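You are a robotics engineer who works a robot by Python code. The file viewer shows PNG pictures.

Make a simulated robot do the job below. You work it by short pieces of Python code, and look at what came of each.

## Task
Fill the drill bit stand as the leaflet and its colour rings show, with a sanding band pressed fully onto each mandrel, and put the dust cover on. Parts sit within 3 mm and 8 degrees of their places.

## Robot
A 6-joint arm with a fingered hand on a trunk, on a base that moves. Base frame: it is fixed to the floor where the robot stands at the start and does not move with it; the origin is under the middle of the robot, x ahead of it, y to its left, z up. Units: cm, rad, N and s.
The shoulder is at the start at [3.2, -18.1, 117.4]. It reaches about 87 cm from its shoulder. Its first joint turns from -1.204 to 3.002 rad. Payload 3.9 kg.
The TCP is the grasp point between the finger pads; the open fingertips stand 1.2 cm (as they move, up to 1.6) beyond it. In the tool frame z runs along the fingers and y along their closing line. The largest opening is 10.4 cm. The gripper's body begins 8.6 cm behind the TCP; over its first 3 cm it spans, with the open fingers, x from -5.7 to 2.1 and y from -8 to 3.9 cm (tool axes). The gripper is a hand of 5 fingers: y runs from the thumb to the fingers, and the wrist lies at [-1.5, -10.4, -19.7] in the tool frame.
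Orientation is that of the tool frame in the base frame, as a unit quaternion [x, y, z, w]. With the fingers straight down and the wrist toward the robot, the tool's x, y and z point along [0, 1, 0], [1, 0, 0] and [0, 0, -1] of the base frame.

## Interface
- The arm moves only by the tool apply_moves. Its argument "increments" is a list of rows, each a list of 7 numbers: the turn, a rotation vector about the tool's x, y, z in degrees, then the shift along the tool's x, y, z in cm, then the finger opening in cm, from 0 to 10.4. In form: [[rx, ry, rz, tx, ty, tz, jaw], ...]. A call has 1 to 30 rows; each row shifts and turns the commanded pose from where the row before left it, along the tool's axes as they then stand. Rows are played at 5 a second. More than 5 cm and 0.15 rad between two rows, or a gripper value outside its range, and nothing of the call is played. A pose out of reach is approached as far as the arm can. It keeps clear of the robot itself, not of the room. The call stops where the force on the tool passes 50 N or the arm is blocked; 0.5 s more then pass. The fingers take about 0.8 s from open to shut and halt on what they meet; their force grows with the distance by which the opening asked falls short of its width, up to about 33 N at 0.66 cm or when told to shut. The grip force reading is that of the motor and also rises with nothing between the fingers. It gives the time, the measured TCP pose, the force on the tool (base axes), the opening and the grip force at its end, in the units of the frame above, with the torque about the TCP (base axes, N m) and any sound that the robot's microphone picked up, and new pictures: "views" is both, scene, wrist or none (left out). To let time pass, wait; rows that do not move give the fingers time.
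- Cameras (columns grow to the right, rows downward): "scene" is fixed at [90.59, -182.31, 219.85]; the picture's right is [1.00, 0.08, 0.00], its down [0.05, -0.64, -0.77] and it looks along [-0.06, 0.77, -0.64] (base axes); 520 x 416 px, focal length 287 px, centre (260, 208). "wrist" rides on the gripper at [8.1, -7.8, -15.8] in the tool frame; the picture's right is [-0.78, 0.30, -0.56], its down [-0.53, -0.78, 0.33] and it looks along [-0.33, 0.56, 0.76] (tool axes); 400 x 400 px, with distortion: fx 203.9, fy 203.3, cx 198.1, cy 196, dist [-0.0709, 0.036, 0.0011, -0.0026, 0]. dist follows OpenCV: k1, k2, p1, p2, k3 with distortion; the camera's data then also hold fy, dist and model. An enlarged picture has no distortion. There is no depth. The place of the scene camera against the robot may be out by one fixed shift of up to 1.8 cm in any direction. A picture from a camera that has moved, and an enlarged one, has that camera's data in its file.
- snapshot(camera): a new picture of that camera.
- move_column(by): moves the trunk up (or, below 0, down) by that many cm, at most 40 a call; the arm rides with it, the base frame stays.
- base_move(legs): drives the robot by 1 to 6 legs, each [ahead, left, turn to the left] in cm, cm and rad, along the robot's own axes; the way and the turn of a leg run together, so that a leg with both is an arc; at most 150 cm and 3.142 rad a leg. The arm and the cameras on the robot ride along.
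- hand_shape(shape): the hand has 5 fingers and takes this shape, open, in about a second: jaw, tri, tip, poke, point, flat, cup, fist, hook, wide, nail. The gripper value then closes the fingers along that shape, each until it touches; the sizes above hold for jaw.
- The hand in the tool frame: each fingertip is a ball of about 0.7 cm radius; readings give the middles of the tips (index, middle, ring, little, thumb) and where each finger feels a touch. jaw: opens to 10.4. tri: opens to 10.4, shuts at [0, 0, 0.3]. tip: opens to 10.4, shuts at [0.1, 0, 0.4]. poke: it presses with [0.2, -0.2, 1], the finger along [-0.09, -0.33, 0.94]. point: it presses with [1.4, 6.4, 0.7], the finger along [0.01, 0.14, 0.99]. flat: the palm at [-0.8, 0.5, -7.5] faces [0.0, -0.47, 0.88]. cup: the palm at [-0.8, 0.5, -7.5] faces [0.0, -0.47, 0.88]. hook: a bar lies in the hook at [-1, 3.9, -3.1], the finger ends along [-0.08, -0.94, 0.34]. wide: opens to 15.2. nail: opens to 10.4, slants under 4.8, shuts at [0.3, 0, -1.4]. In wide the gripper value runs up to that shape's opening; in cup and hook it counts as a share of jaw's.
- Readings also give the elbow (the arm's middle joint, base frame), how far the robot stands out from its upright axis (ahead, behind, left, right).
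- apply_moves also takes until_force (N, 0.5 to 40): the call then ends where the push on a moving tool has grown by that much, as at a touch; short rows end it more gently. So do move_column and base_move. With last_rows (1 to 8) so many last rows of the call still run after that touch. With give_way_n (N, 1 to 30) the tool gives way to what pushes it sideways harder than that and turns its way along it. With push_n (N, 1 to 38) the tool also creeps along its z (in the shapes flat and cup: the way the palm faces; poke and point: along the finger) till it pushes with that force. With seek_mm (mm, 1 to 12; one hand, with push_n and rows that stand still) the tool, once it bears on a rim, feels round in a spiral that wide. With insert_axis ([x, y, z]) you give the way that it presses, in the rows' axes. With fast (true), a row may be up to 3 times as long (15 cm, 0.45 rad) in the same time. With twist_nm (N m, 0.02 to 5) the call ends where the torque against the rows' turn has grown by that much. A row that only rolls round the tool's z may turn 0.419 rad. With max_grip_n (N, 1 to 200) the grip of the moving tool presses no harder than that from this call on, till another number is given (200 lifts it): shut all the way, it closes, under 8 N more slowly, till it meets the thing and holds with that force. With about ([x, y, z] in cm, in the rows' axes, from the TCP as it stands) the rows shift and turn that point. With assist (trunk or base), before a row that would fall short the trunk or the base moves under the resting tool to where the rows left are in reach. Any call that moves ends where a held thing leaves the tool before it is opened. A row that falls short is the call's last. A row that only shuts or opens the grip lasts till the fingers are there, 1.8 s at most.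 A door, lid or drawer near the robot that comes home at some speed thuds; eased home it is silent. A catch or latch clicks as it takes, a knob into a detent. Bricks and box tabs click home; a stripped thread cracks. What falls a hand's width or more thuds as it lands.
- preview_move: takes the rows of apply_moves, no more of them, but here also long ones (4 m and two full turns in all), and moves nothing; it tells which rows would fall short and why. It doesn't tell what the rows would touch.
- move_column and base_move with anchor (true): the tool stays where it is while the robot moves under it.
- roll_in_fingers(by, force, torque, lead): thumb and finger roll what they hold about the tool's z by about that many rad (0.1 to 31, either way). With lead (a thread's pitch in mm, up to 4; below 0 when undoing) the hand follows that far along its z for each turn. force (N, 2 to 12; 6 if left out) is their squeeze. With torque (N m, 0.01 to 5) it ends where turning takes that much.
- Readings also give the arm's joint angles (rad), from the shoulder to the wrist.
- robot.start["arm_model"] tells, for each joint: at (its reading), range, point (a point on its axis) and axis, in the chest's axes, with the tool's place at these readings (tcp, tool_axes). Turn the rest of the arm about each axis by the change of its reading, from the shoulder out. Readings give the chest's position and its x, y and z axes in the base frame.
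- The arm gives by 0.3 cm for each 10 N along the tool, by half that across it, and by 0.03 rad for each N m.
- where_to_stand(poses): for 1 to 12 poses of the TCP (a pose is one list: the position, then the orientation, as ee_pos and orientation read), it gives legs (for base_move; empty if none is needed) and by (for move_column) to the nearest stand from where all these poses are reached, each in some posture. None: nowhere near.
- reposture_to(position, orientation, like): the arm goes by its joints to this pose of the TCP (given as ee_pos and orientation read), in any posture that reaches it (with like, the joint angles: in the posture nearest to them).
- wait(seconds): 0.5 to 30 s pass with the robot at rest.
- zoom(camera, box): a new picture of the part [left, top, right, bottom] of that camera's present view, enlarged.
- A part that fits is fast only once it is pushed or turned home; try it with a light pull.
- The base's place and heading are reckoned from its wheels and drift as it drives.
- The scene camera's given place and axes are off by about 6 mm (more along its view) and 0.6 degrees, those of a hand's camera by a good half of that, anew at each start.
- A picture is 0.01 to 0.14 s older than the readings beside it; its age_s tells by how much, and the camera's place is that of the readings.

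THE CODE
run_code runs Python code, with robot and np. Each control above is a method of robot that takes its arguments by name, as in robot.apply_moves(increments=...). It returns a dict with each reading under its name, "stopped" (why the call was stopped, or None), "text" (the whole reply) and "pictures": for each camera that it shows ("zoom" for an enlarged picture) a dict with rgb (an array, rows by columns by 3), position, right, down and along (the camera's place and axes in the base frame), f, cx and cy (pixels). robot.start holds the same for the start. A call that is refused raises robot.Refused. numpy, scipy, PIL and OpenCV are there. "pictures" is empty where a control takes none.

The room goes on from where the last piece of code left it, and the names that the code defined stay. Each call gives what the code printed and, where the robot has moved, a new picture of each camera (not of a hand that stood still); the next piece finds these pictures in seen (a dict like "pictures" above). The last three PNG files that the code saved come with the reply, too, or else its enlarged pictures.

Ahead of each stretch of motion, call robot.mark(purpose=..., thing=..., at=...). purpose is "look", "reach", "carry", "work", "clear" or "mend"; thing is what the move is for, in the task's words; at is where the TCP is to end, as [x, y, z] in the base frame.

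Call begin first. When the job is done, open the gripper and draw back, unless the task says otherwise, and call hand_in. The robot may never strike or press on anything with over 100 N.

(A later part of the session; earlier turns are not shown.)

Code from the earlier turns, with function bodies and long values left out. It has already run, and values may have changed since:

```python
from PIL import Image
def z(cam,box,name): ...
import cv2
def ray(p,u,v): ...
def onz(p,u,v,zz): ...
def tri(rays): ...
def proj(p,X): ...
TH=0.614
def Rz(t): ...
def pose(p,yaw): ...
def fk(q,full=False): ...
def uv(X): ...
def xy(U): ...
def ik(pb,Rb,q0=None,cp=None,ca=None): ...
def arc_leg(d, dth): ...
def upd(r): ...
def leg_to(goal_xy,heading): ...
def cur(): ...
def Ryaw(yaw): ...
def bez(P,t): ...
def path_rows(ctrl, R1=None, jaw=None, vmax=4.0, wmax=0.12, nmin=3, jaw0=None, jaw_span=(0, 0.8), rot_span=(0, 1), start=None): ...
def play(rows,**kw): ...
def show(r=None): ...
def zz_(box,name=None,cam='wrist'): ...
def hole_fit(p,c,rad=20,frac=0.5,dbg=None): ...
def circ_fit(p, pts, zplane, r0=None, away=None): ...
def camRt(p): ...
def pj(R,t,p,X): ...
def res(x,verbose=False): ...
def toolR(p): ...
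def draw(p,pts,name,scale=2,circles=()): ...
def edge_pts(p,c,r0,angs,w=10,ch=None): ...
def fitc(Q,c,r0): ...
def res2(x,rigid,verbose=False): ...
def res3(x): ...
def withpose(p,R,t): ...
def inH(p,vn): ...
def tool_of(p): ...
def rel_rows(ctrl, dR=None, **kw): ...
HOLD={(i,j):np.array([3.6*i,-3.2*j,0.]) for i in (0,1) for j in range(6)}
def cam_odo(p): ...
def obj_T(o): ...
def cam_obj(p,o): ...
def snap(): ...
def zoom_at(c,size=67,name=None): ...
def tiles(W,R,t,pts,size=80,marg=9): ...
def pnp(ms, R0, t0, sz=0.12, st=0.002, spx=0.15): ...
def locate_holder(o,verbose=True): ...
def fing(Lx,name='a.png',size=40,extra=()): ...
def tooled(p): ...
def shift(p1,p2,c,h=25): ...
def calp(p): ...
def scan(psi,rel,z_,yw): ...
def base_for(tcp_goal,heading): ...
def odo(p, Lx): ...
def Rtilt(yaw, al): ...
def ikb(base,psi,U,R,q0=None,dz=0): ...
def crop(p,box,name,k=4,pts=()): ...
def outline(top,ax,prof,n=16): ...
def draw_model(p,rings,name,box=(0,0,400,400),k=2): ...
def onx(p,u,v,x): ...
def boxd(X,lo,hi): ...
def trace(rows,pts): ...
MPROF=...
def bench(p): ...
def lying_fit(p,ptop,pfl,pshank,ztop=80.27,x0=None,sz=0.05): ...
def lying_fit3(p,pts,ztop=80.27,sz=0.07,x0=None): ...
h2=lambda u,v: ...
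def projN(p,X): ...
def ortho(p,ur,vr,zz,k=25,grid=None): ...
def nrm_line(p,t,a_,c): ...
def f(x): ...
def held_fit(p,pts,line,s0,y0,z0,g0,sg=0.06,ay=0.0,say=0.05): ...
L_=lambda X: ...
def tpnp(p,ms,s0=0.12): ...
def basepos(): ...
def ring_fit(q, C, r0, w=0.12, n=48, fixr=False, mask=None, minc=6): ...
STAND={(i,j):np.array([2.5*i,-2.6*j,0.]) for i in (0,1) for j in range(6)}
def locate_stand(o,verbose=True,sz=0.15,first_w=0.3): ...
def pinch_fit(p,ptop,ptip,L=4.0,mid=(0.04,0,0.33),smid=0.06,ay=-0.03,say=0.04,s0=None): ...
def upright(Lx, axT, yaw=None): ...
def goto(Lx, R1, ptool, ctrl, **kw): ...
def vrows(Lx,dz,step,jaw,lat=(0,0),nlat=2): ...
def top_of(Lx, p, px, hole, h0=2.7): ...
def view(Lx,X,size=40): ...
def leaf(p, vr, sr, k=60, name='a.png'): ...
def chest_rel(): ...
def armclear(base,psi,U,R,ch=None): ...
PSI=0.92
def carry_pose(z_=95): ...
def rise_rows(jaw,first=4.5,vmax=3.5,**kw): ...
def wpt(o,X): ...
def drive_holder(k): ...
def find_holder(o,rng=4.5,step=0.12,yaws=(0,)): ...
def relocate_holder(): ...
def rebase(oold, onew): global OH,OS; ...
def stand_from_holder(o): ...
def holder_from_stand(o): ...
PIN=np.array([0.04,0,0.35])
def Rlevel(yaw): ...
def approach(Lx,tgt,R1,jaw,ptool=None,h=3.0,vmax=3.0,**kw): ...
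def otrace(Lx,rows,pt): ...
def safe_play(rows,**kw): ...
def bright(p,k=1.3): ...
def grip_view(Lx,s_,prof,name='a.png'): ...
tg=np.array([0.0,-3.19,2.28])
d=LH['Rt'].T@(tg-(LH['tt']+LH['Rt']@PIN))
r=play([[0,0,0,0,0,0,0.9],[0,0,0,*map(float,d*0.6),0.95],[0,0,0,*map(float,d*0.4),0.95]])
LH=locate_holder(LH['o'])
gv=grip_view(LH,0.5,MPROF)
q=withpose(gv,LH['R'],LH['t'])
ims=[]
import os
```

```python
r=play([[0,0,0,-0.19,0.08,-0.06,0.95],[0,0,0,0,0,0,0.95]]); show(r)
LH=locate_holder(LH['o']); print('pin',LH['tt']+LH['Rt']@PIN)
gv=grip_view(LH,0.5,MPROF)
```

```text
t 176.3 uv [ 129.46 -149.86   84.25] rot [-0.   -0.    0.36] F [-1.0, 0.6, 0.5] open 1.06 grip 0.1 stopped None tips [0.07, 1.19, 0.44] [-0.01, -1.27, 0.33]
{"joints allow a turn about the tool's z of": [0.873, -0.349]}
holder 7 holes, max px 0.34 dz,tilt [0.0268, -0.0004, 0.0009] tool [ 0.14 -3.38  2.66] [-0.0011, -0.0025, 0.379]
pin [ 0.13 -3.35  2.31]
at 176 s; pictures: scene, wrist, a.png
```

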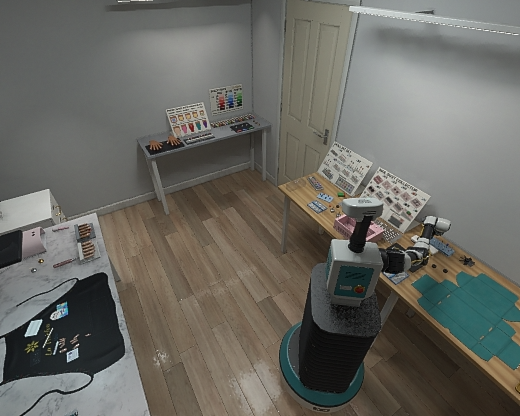

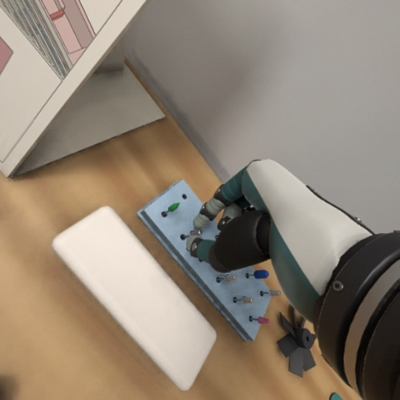

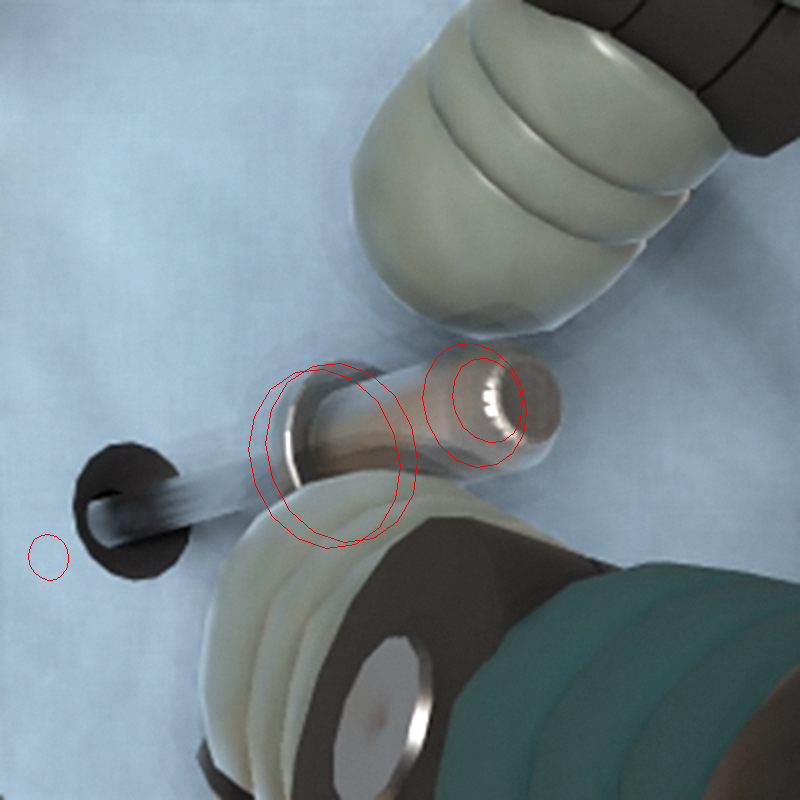

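```python
r=play([[0,0,0,-0.1,0.05,0,0.95],[0,0,0,0,0,0,0.6],[0,0,0,0,0,0,0.0],[0,0,0,0,0,0,0.0]],max_grip_n=5); show(r)
LH=locate_holder(LH['o']); print('pin',LH['tt']+LH['Rt']@PIN)
gv=grip_view(LH,0.5,MPROF)
```

```text
t 177.8 uv [ 129.52 -149.92   84.39] rot [-0.   -0.    0.36] F [0.5, -0.7, -0.2] open 0.65 grip 5.3 stopped None tips [0.2, 0.8, 0.26] [0.02, -0.85, 0.24]
{'mean force': [0.02, 0.05, 0.15], 'touch': [[0.05, 0.29, 0.29], None, None, None, [-0.04, -0.34, 0.29]], "joints allow a turn about the tool's z of": [0.873, -0.349]}
holder 9 holes, max px 0.1 dz,tilt [-0.0306, 0.0002, 0.0015] tool [ 0.23 -3.39  2.72] [-0.0006, -0.0029, 0.3787]
pin [ 0.22 -3.35  2.37]
at 178 s; pictures: scene, wrist, a.png
```

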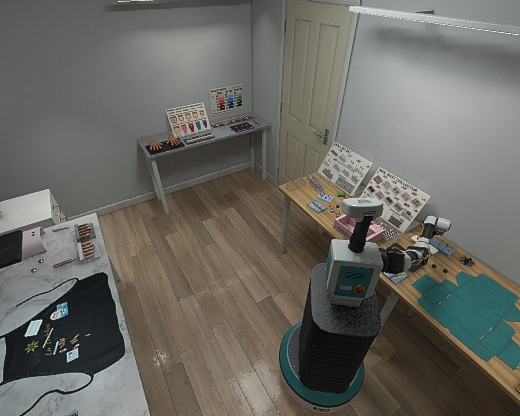

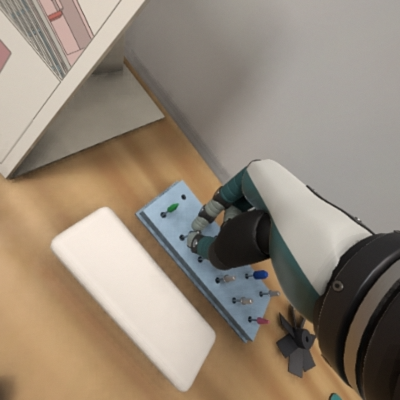

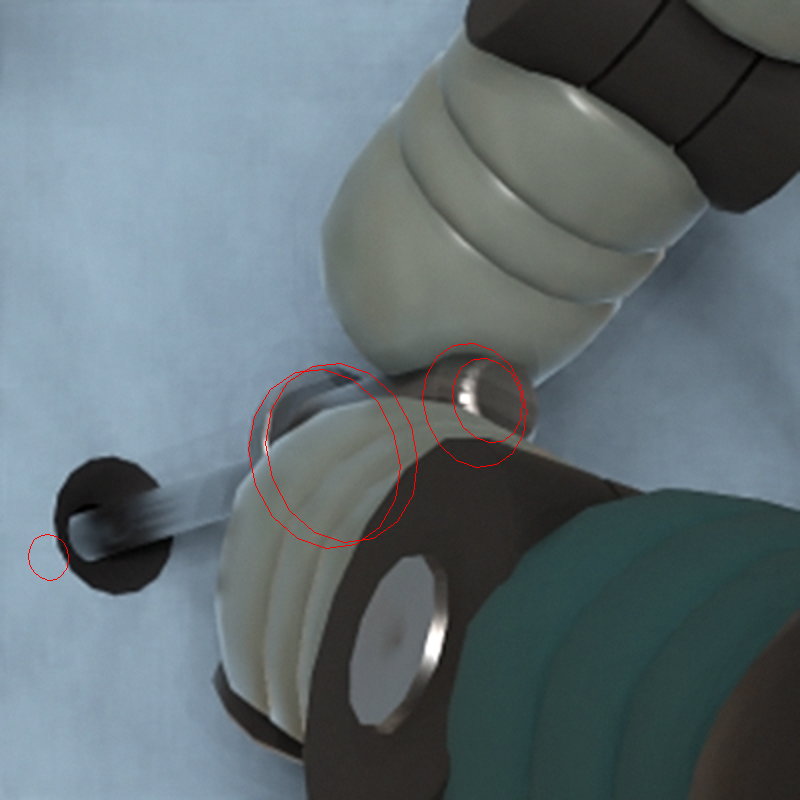

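```python
OH=LH['o'].copy(); OS=stand_from_holder(OH)
g=wpt(OS,STAND[(1,4)]+[0,0,3.0])
robot.mark(purpose="carry",thing="second mandrel",at=[float(v) for v in g])
rows=vrows(LH,1.8,0.6,0.0,lat=(-0.2,0.13),nlat=2)
p,R=cur(); p2=p+R.apply(np.sum(np.array(rows)[:,3:6],0)); gC,RC=carry_pose()
rows+=path_rows([p2+[0,0,3.5],np.r_[0.5*(p2+gC)[:2],gC[2]],gC],RC,jaw=0.0,jaw0=0.0,vmax=3.0,rot_span=(0.2,1),start=(p2,R))
print(len(rows),uv(gC))
r=play(rows,max_grip_n=9); show(r)
gv=grip_view(LH,0.55,MPROF)
```

```text
10 [ 120.76 -153.31   95.  ]
t 180.5 uv [ 120.61 -153.46   95.03] rot [0.   0.   0.34] F [-0.1, -0.1, -0.5] open 0.64 grip 3.8 stopped None tips [0.2, 0.8, 0.26] [0.14, -0.7, 0.18]
{'touch': [[0.0, 0.27, 0.32], None, None, None, [-0.03, -0.21, 0.33]], "joints allow a turn about the tool's z of": [2.094, -1.396]}
at 180 s; pictures: scene, wrist, a.png
```

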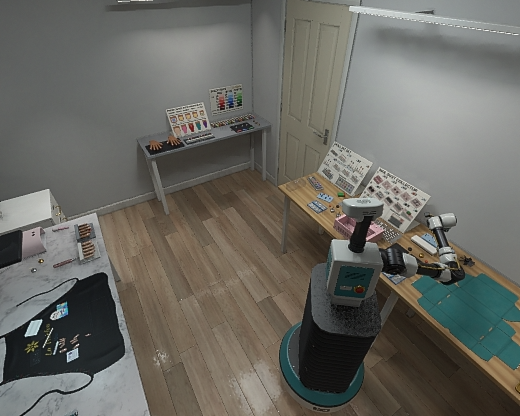

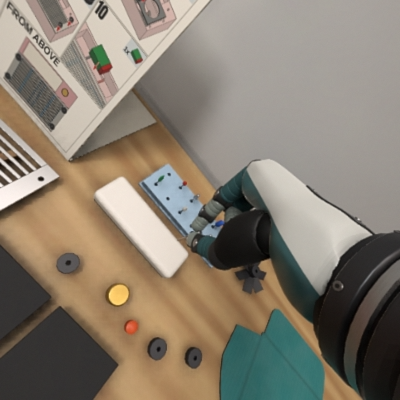

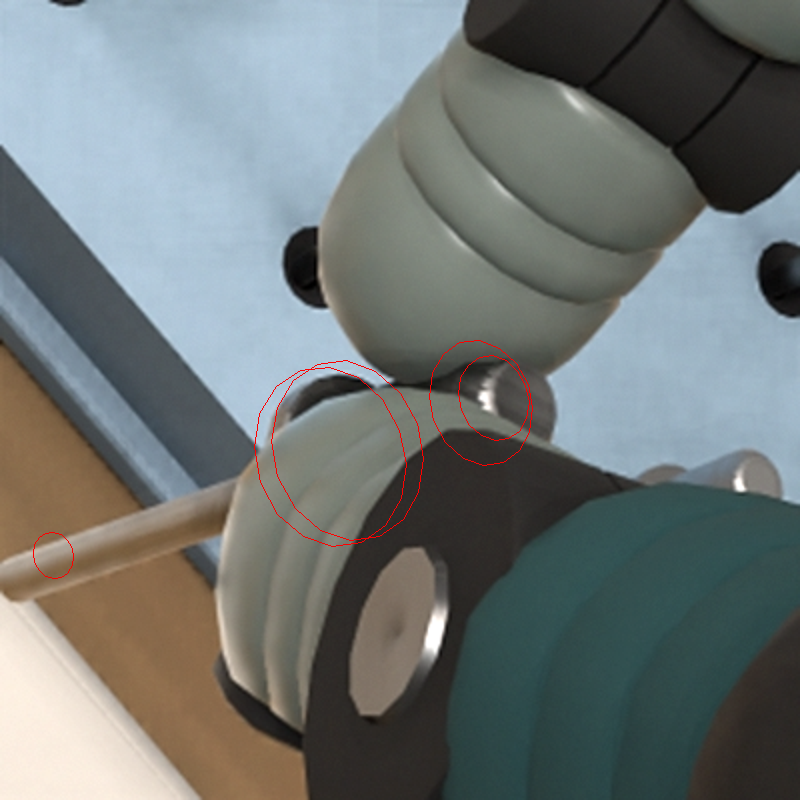

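```python
def gz(): return zoom_at((192,233),44)
def gray(p): return cv2.cvtColor(np.ascontiguousarray(p['rgb']),cv2.COLOR_RGB2GRAY).astype(np.float32)
def shift(a,b,box,m=25):
    l,t,r_,bt=box; T=gray(a)[t:bt,l:r_]; S=gray(b)[max(t-m,0):bt+m,max(l-m,0):r_+m]
    c=cv2.matchTemplate(S,T,cv2.TM_CCOEFF_NORMED); y,x=np.unravel_index(c.argmax(),c.shape)
    def sub(v0,v1,v2): return 0.5*(v0-v2)/(v0-2*v1+v2)
    dx=sub(*c[y,x-1:x+2]) if 0<x<c.shape[1]-1 else 0; dy=sub(*c[y-1:y+2,x]) if 0<y<c.shape[0]-1 else 0
    return round(x+dx-(l-max(l-m,0)),2),round(y+dy-(t-max(t-m,0)),2),round(float(c.max()),2)
A=gz(); r=upd(robot.wait(seconds=1.0)); show(r); B=gz()
Image.fromarray(np.hstack([A['rgb'],B['rgb']])).resize((1600,800)).save('a.png')
print(shift(A,B,(262,178,298,205)),shift(A,B,(20,245,80,280)))
```

```text
t 181.5 uv [ 120.61 -153.48   95.03] rot [0.   0.   0.34] F [0.7, 0.3, 0.0] open 0.53 grip 4.8 stopped None tips [0.12, 0.77, 0.39] [0.14, -0.87, 0.25]
{'mean force': [-0.16, -0.08, 0.07], 'touch': [[-0.08, 0.3, 0.38], None, None, None, [-0.11, -0.21, 0.3]]}
(np.float64(-0.68), np.float64(1.99), 0.98) (np.float64(0.62), np.float64(4.08), 0.97)
at 181 s; pictures: scene, wrist, a.png
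```

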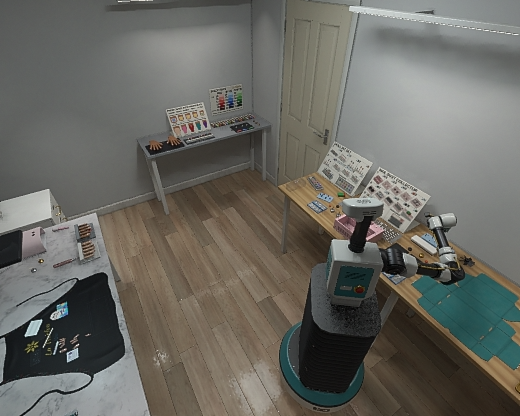

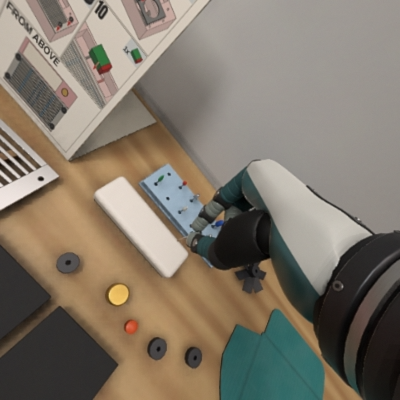

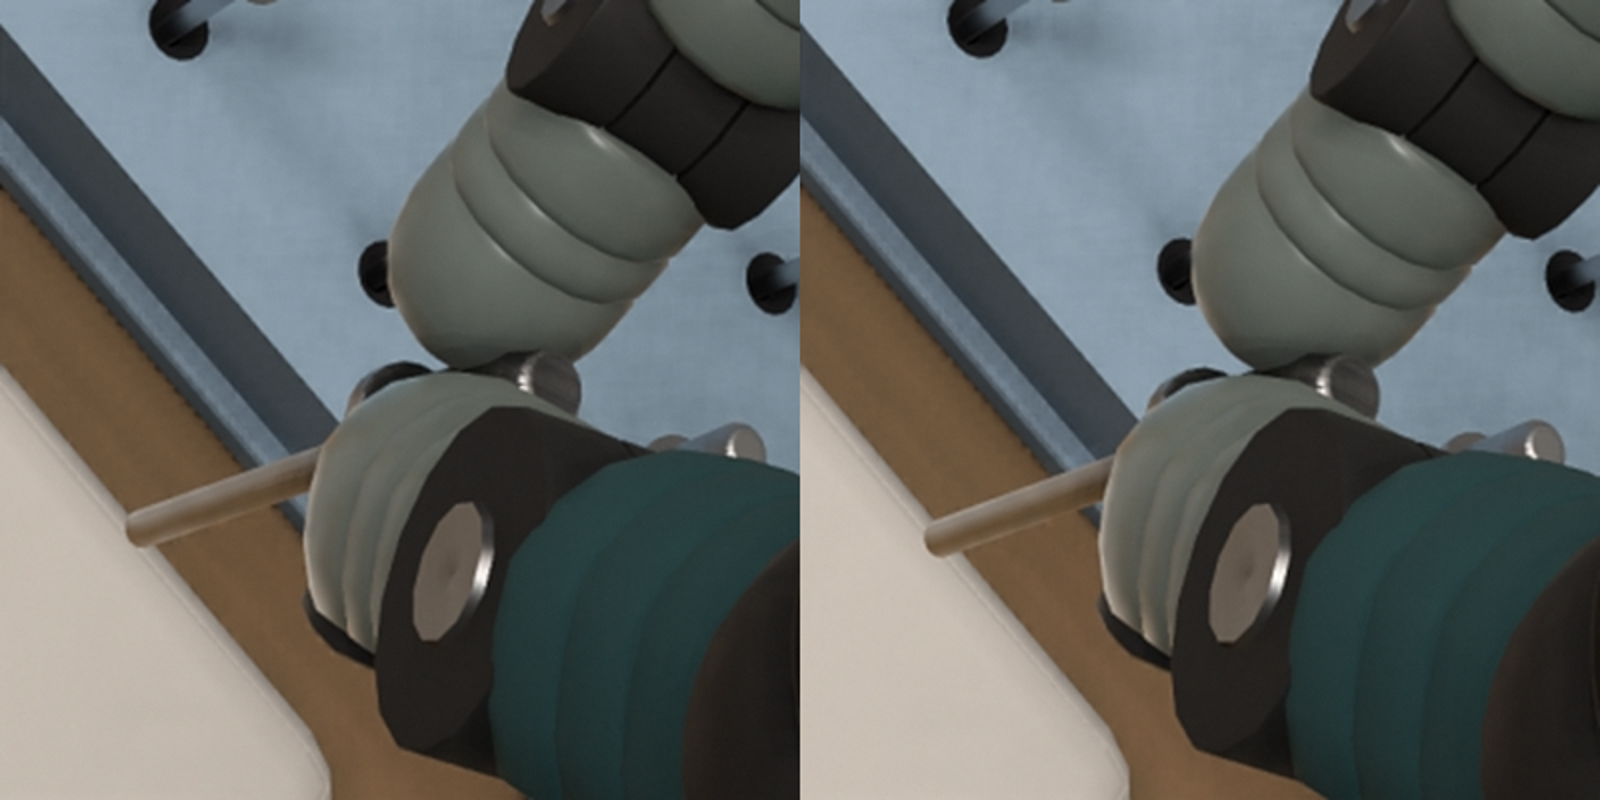

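```python
r=upd(robot.wait(seconds=2.0)); show(r); C=gz()
Image.fromarray(np.hstack([B['rgb'],C['rgb']])).resize((1600,800)).save('a.png')
print(shift(B,C,(262,178,298,205)),shift(B,C,(55,245,100,285)),shift(B,C,(200,100,330,165)))
```

```text
t 183.5 uv [ 120.61 -153.48   95.03] rot [0.   0.   0.34] F [-0.5, -0.5, 1.1] open 0.5 grip 3.6 stopped None tips [0.12, 0.77, 0.39] [-0.01, -0.86, 0.21]
{'mean force': [-0.1, 0.08, 0.07], 'touch': [[-0.13, 0.19, 0.31], None, None, None, [-0.06, -0.17, 0.26]]}
(np.float64(0.53), np.float64(0.59), 0.98) (np.float64(1.11), np.float64(-0.56), 0.97) (np.float64(-0.17), np.float64(0.25), 0.99)
at 183 s; pictures: scene, wrist, a.png
```

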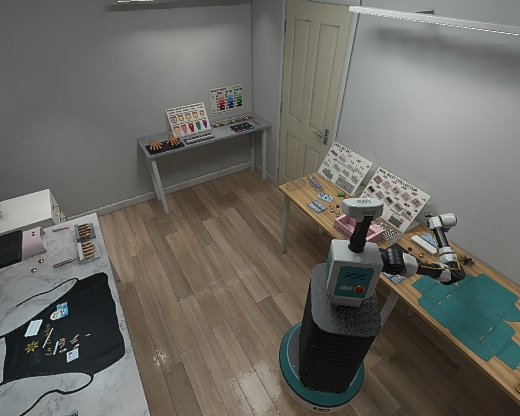

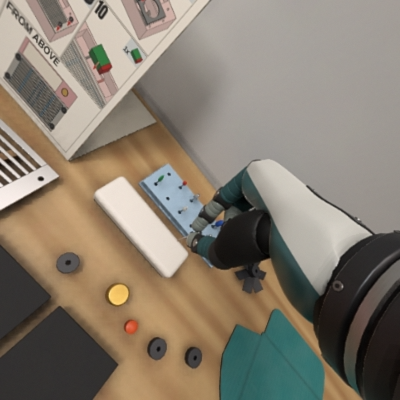

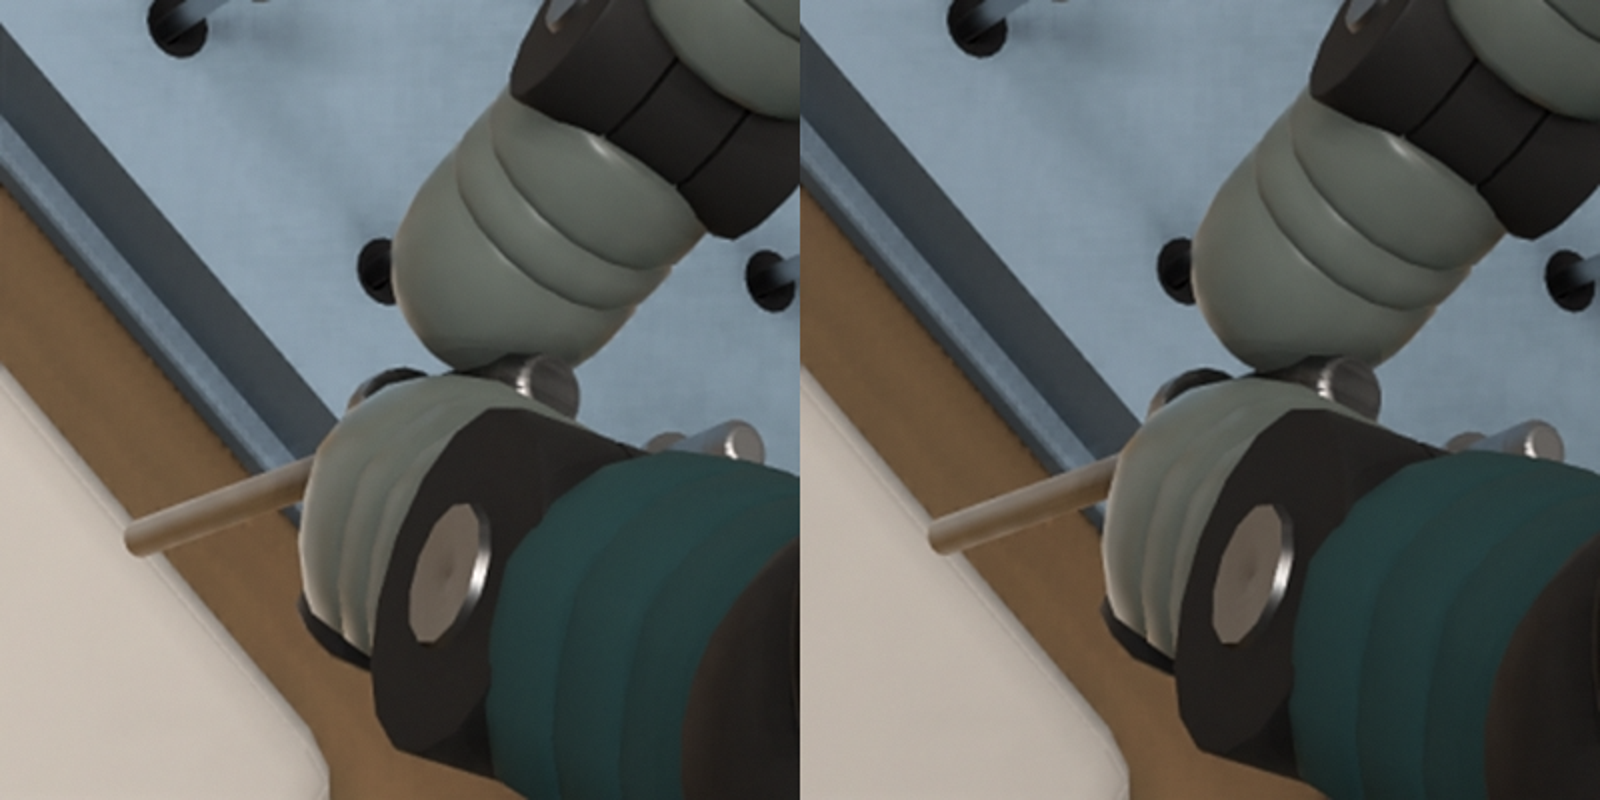

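```python
def drive_stand(k,du=-1.0,dv=0.0):
    U=uv(wpt(OS,STAND[k])); hd=TH+PSI+(OS[3]-TH+0.262)
    g=base_for(xy([U[0]+du,U[1]+dv,95]),hd)
    r=upd(robot.base_move(legs=[leg_to(g,hd)])); show(r); print('base',basepos()); return r
print(uv(OS[:3]),OS[3]-TH)
r=drive_stand((1,4))
gv=grip_view(LH,0.55,MPROF)
```

```text
[110.71 -51.83  82.75] -0.28646381150914524
t 186.4 uv [ 119.33 -136.22   94.94] rot [0.01 0.01 0.34] F [0.3, 0.0, -0.6] open 0.0 grip 5.0 stopped stopped in leg 1: the held thing left the tool; the commanded pose is now the measured one tips [0.23, 0.45, 0.41] [-0.07, -0.59, 0.24]
{'heard': 'thud, thud', 'stopped in leg 1': 'the held thing left the tool; the commanded pose is now the measured one'}
base (array([  42.23, -134.59]), 0.882)
at 187 s; pictures: scene, wrist, a.png
```

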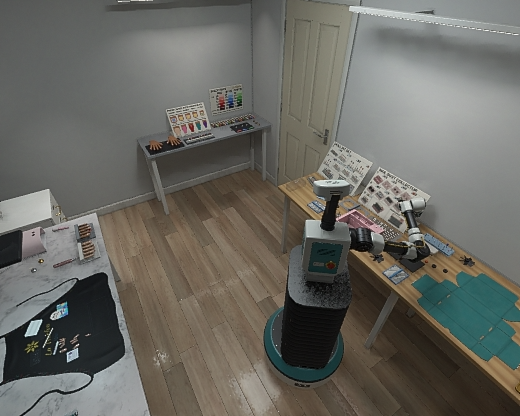

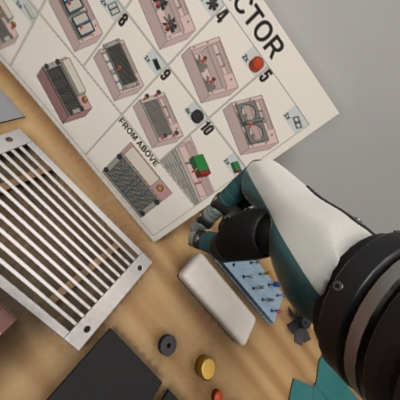

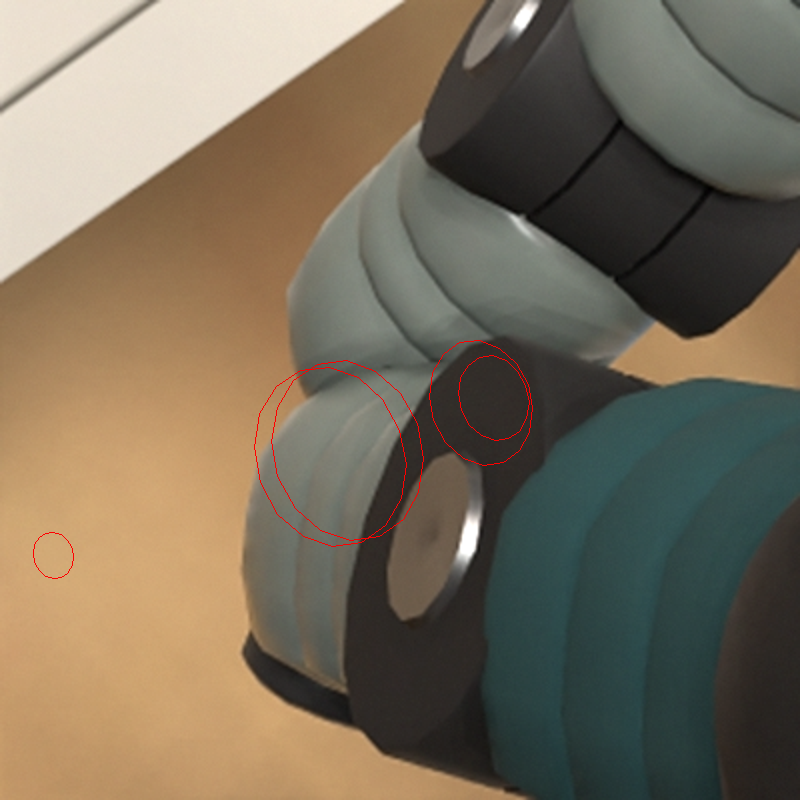

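```python
W=snap()
ims=[zz_([160,230,320,390])['rgb'],zz_([240,240,400,400])['rgb'],zz_([60,240,220,400])['rgb'],zz_([150,240,250,340])['rgb']]
Image.fromarray(np.vstack([np.hstack(ims[:2]),np.hstack(ims[2:])])).resize((1400,1400),Image.LANCZOS).save('a.png')
s=robot.zoom(camera='scene',box=[385,215,485,295])['pictures']['zoom']
Image.fromarray(s['rgb']).resize((1300,1040),Image.LANCZOS).save('b.png')
```

```text
at 187 s; pictures: a.png, b.png
```

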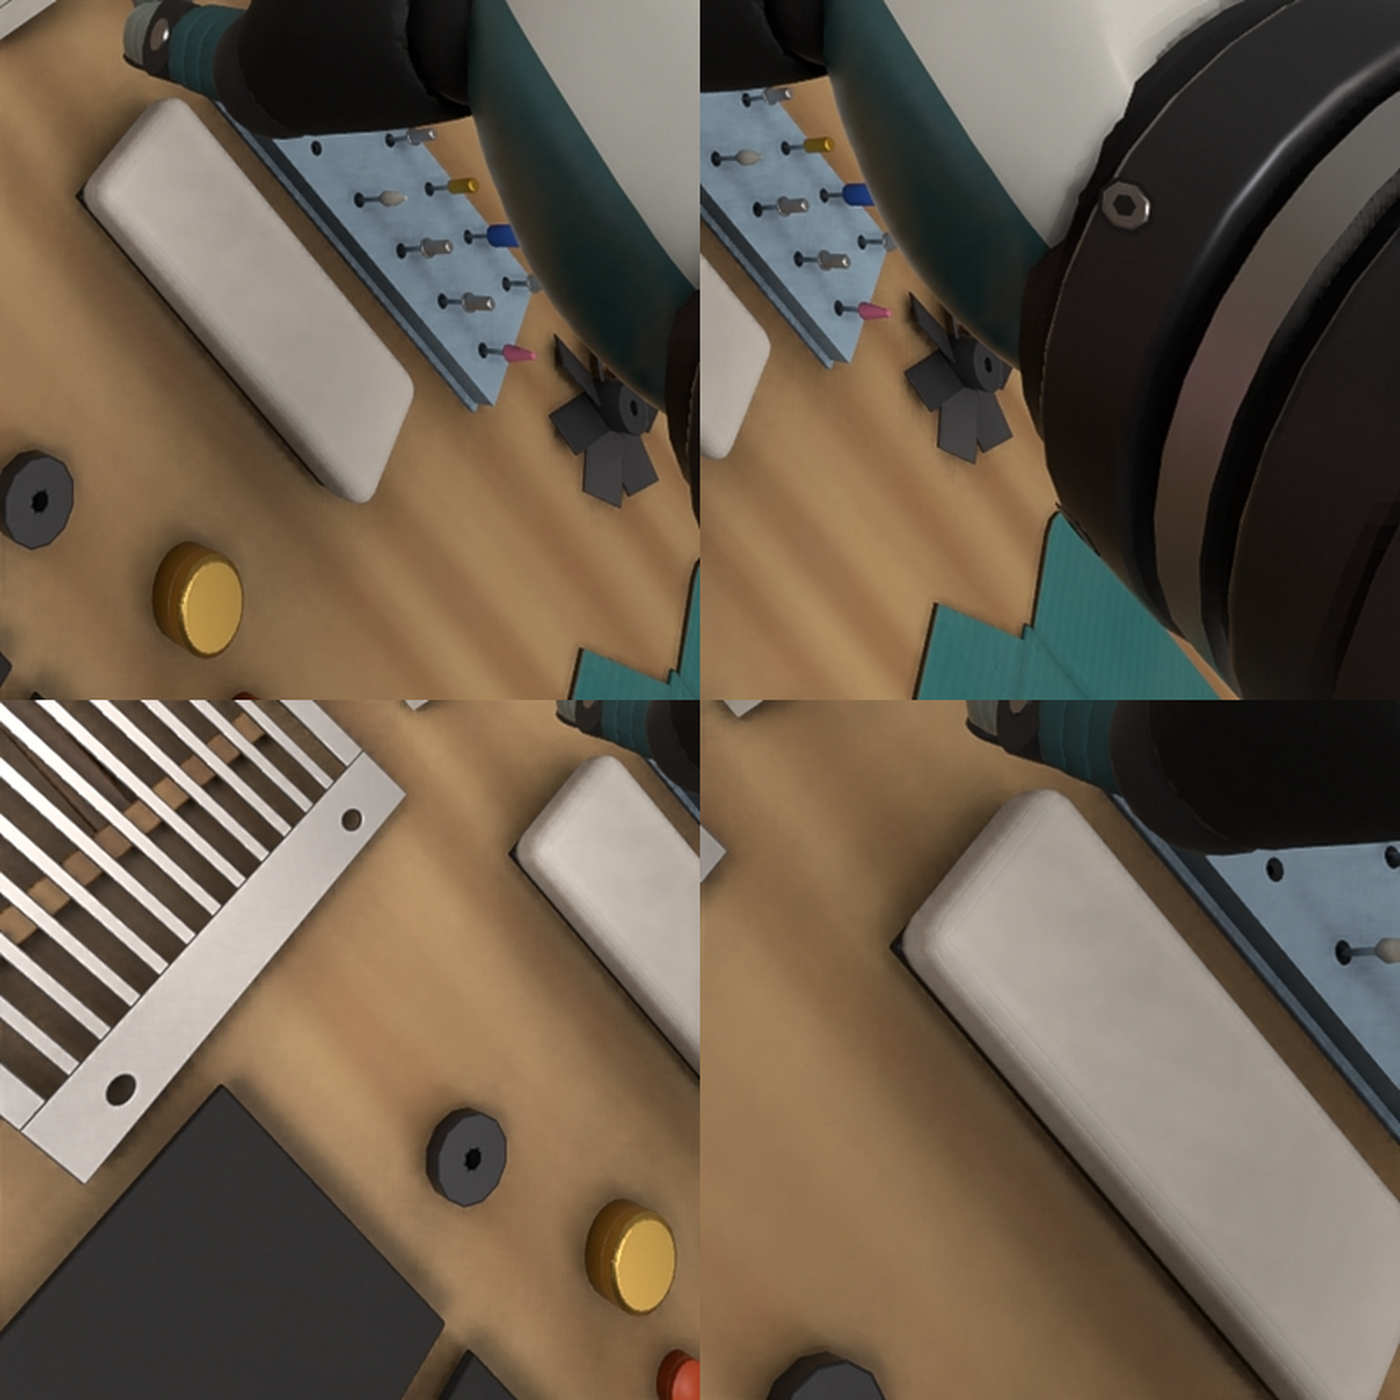

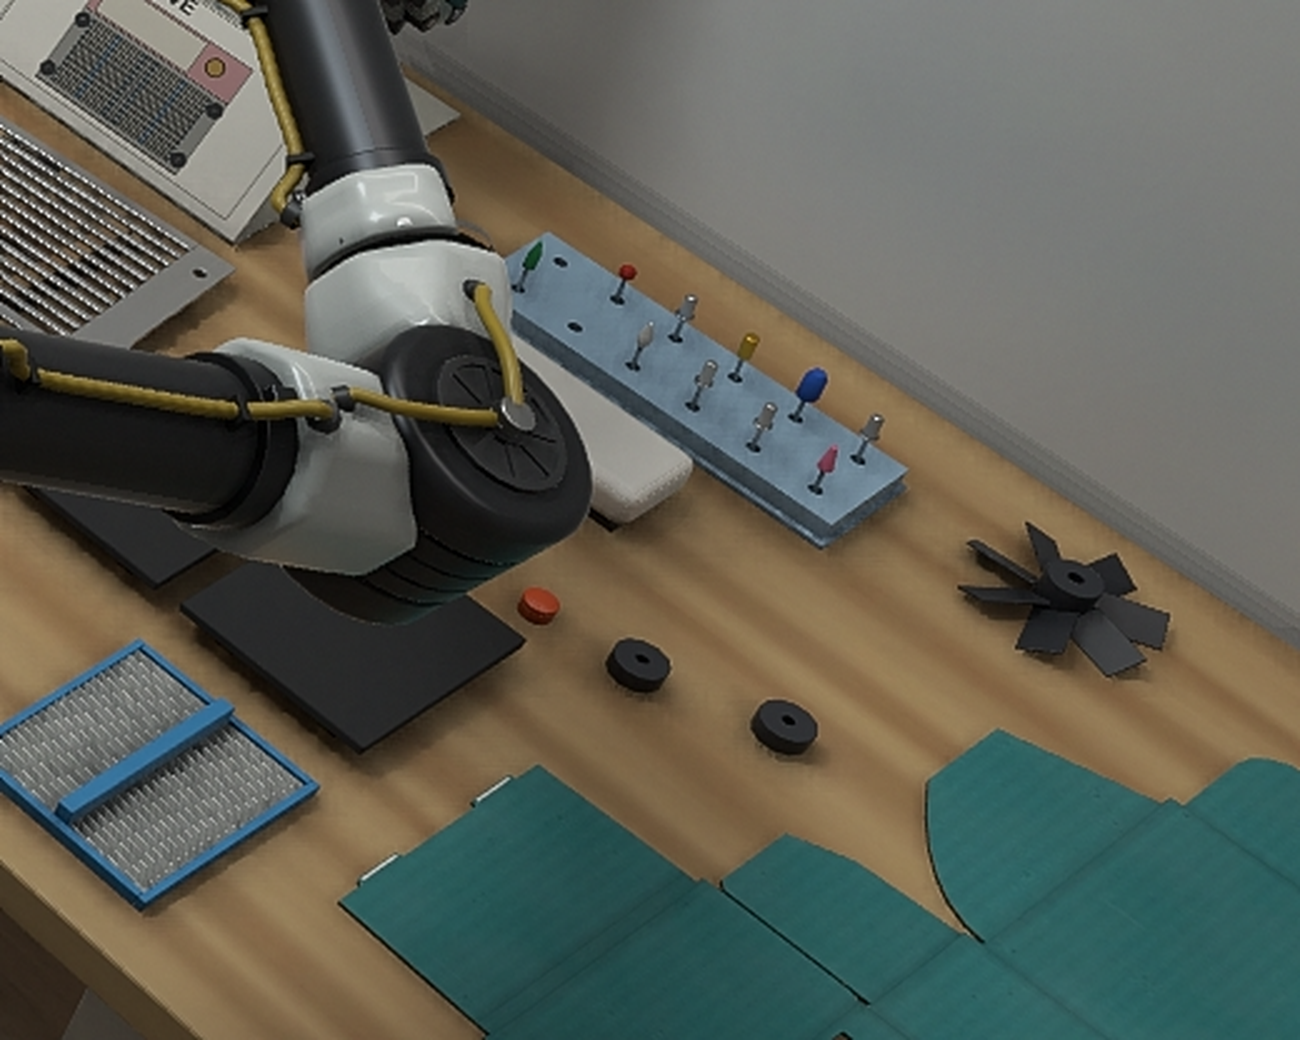

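```python
ims=[bright(zz_(b))['rgb'] for b in ([195,245,265,315],[225,290,295,360],[265,285,335,355],[185,180,265,260])]
Image.fromarray(np.vstack([np.hstack(ims[:2]),np.hstack(ims[2:])])).resize((1400,1400),Image.LANCZOS).save('a.png')
s=robot.zoom(camera='scene',box=[410,215,480,271])['pictures']['zoom']
Image.fromarray(s['rgb']).resize((1300,1040),Image.LANCZOS).save('b.png')
s=robot.zoom(camera='scene',box=[350,220,520,356])['pictures']['zoom']
Image.fromarray(s['rgb']).resize((1300,1040),Image.LANCZOS).save('c.png')
```

```text
at 187 s; pictures: a.png, b.png, c.png
```

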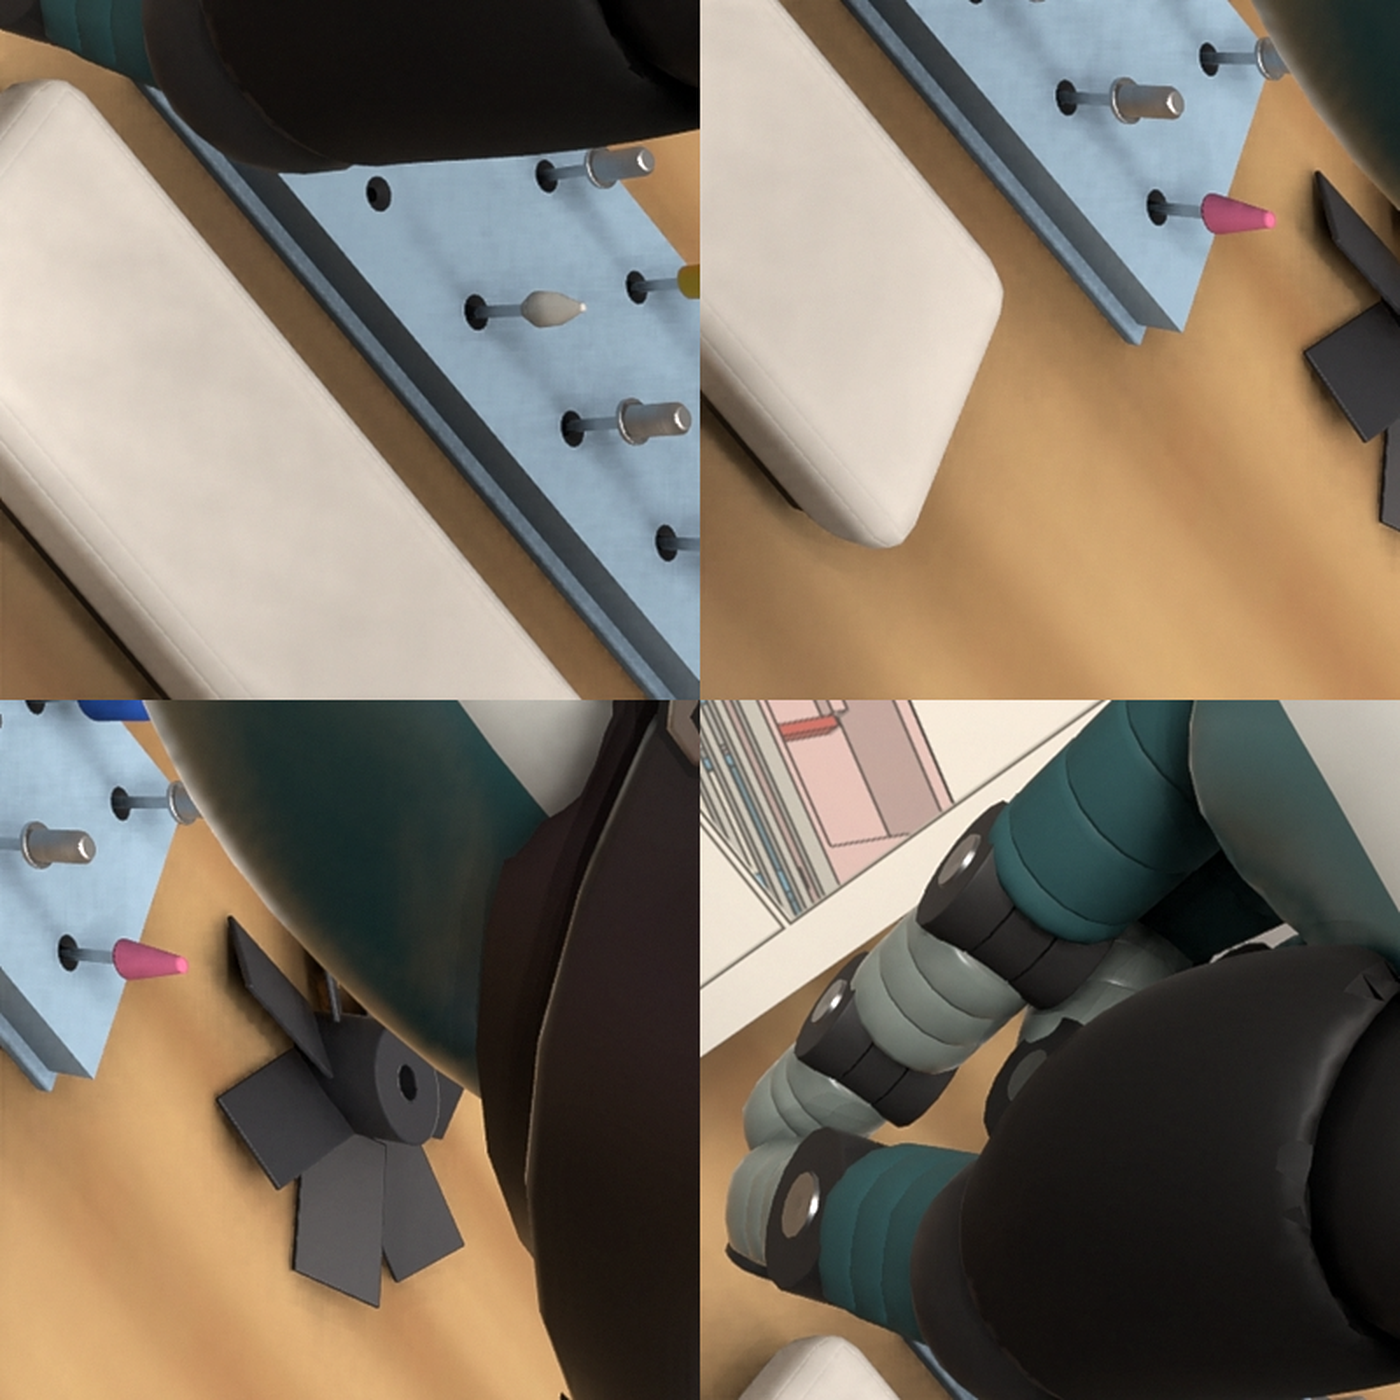

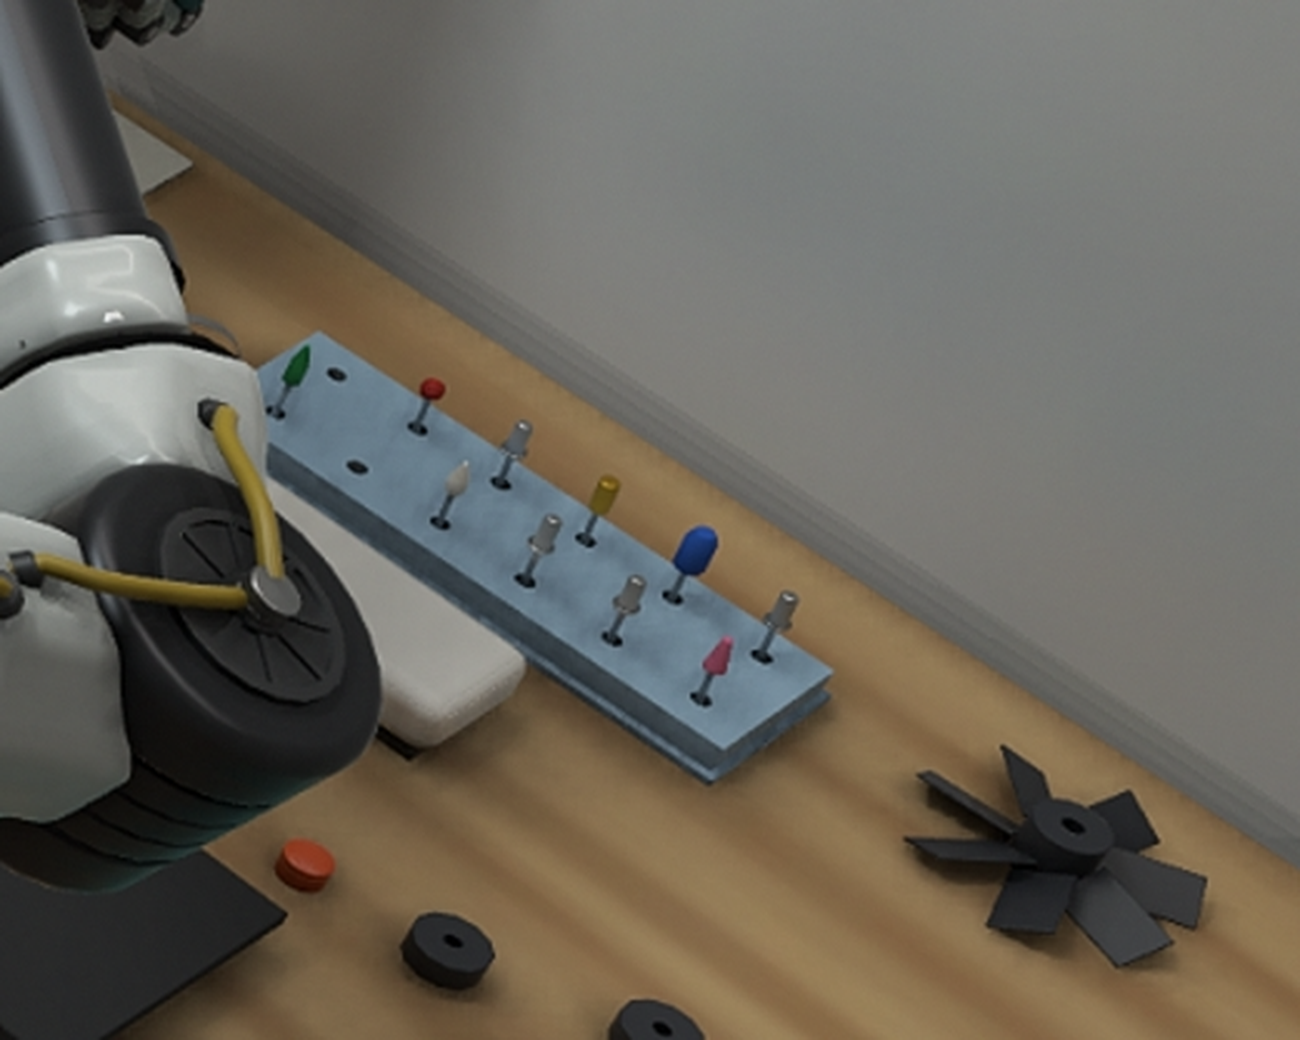

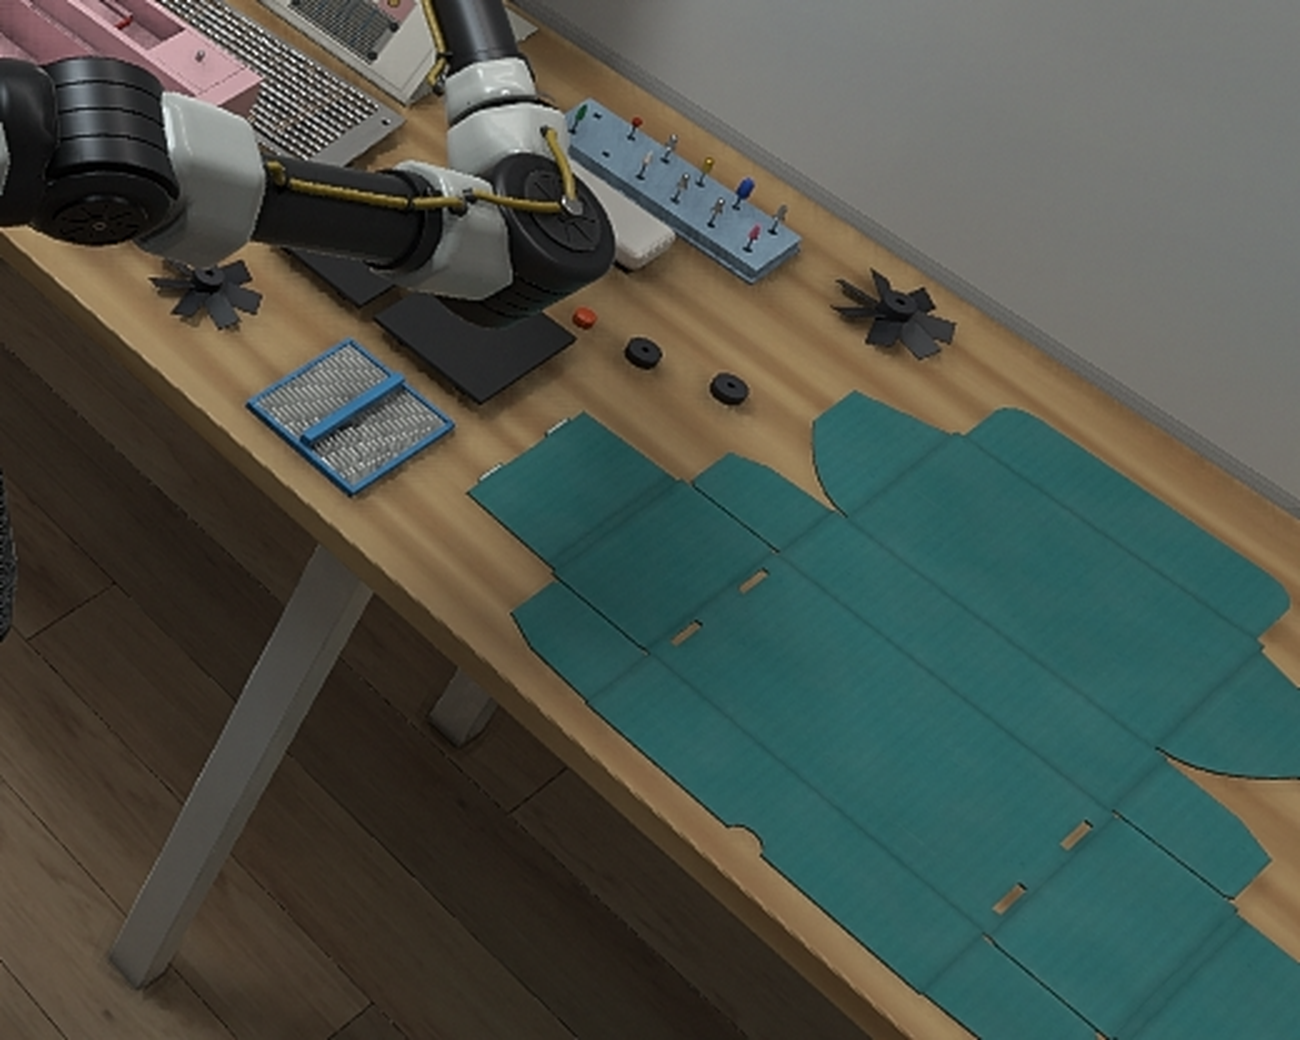

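```python
def sz(box): return robot.zoom(camera='scene',box=box)['pictures']['zoom']
def gam(a,g=0.55): return (255*(a/255.)**g).astype(np.uint8)
s=sz([330,280,450,376]); Image.fromarray(gam(s['rgb'])).resize((1300,1040),Image.LANCZOS).save('a.png')
s=sz([400,320,520,416]); Image.fromarray(gam(s['rgb'])).resize((1300,1040),Image.LANCZOS).save('b.png')
ims=[bright(zz_(b))['rgb'] for b in ([70,220,170,320],[40,270,140,370],[130,300,230,400],[0,130,140,270])]
Image.fromarray(np.vstack([np.hstack(ims[:2]),np.hstack(ims[2:])])).resize((1400,1400),Image.LANCZOS).save('c.png')
```

```text
at 187 s; pictures: a.png, b.png, c.png
```

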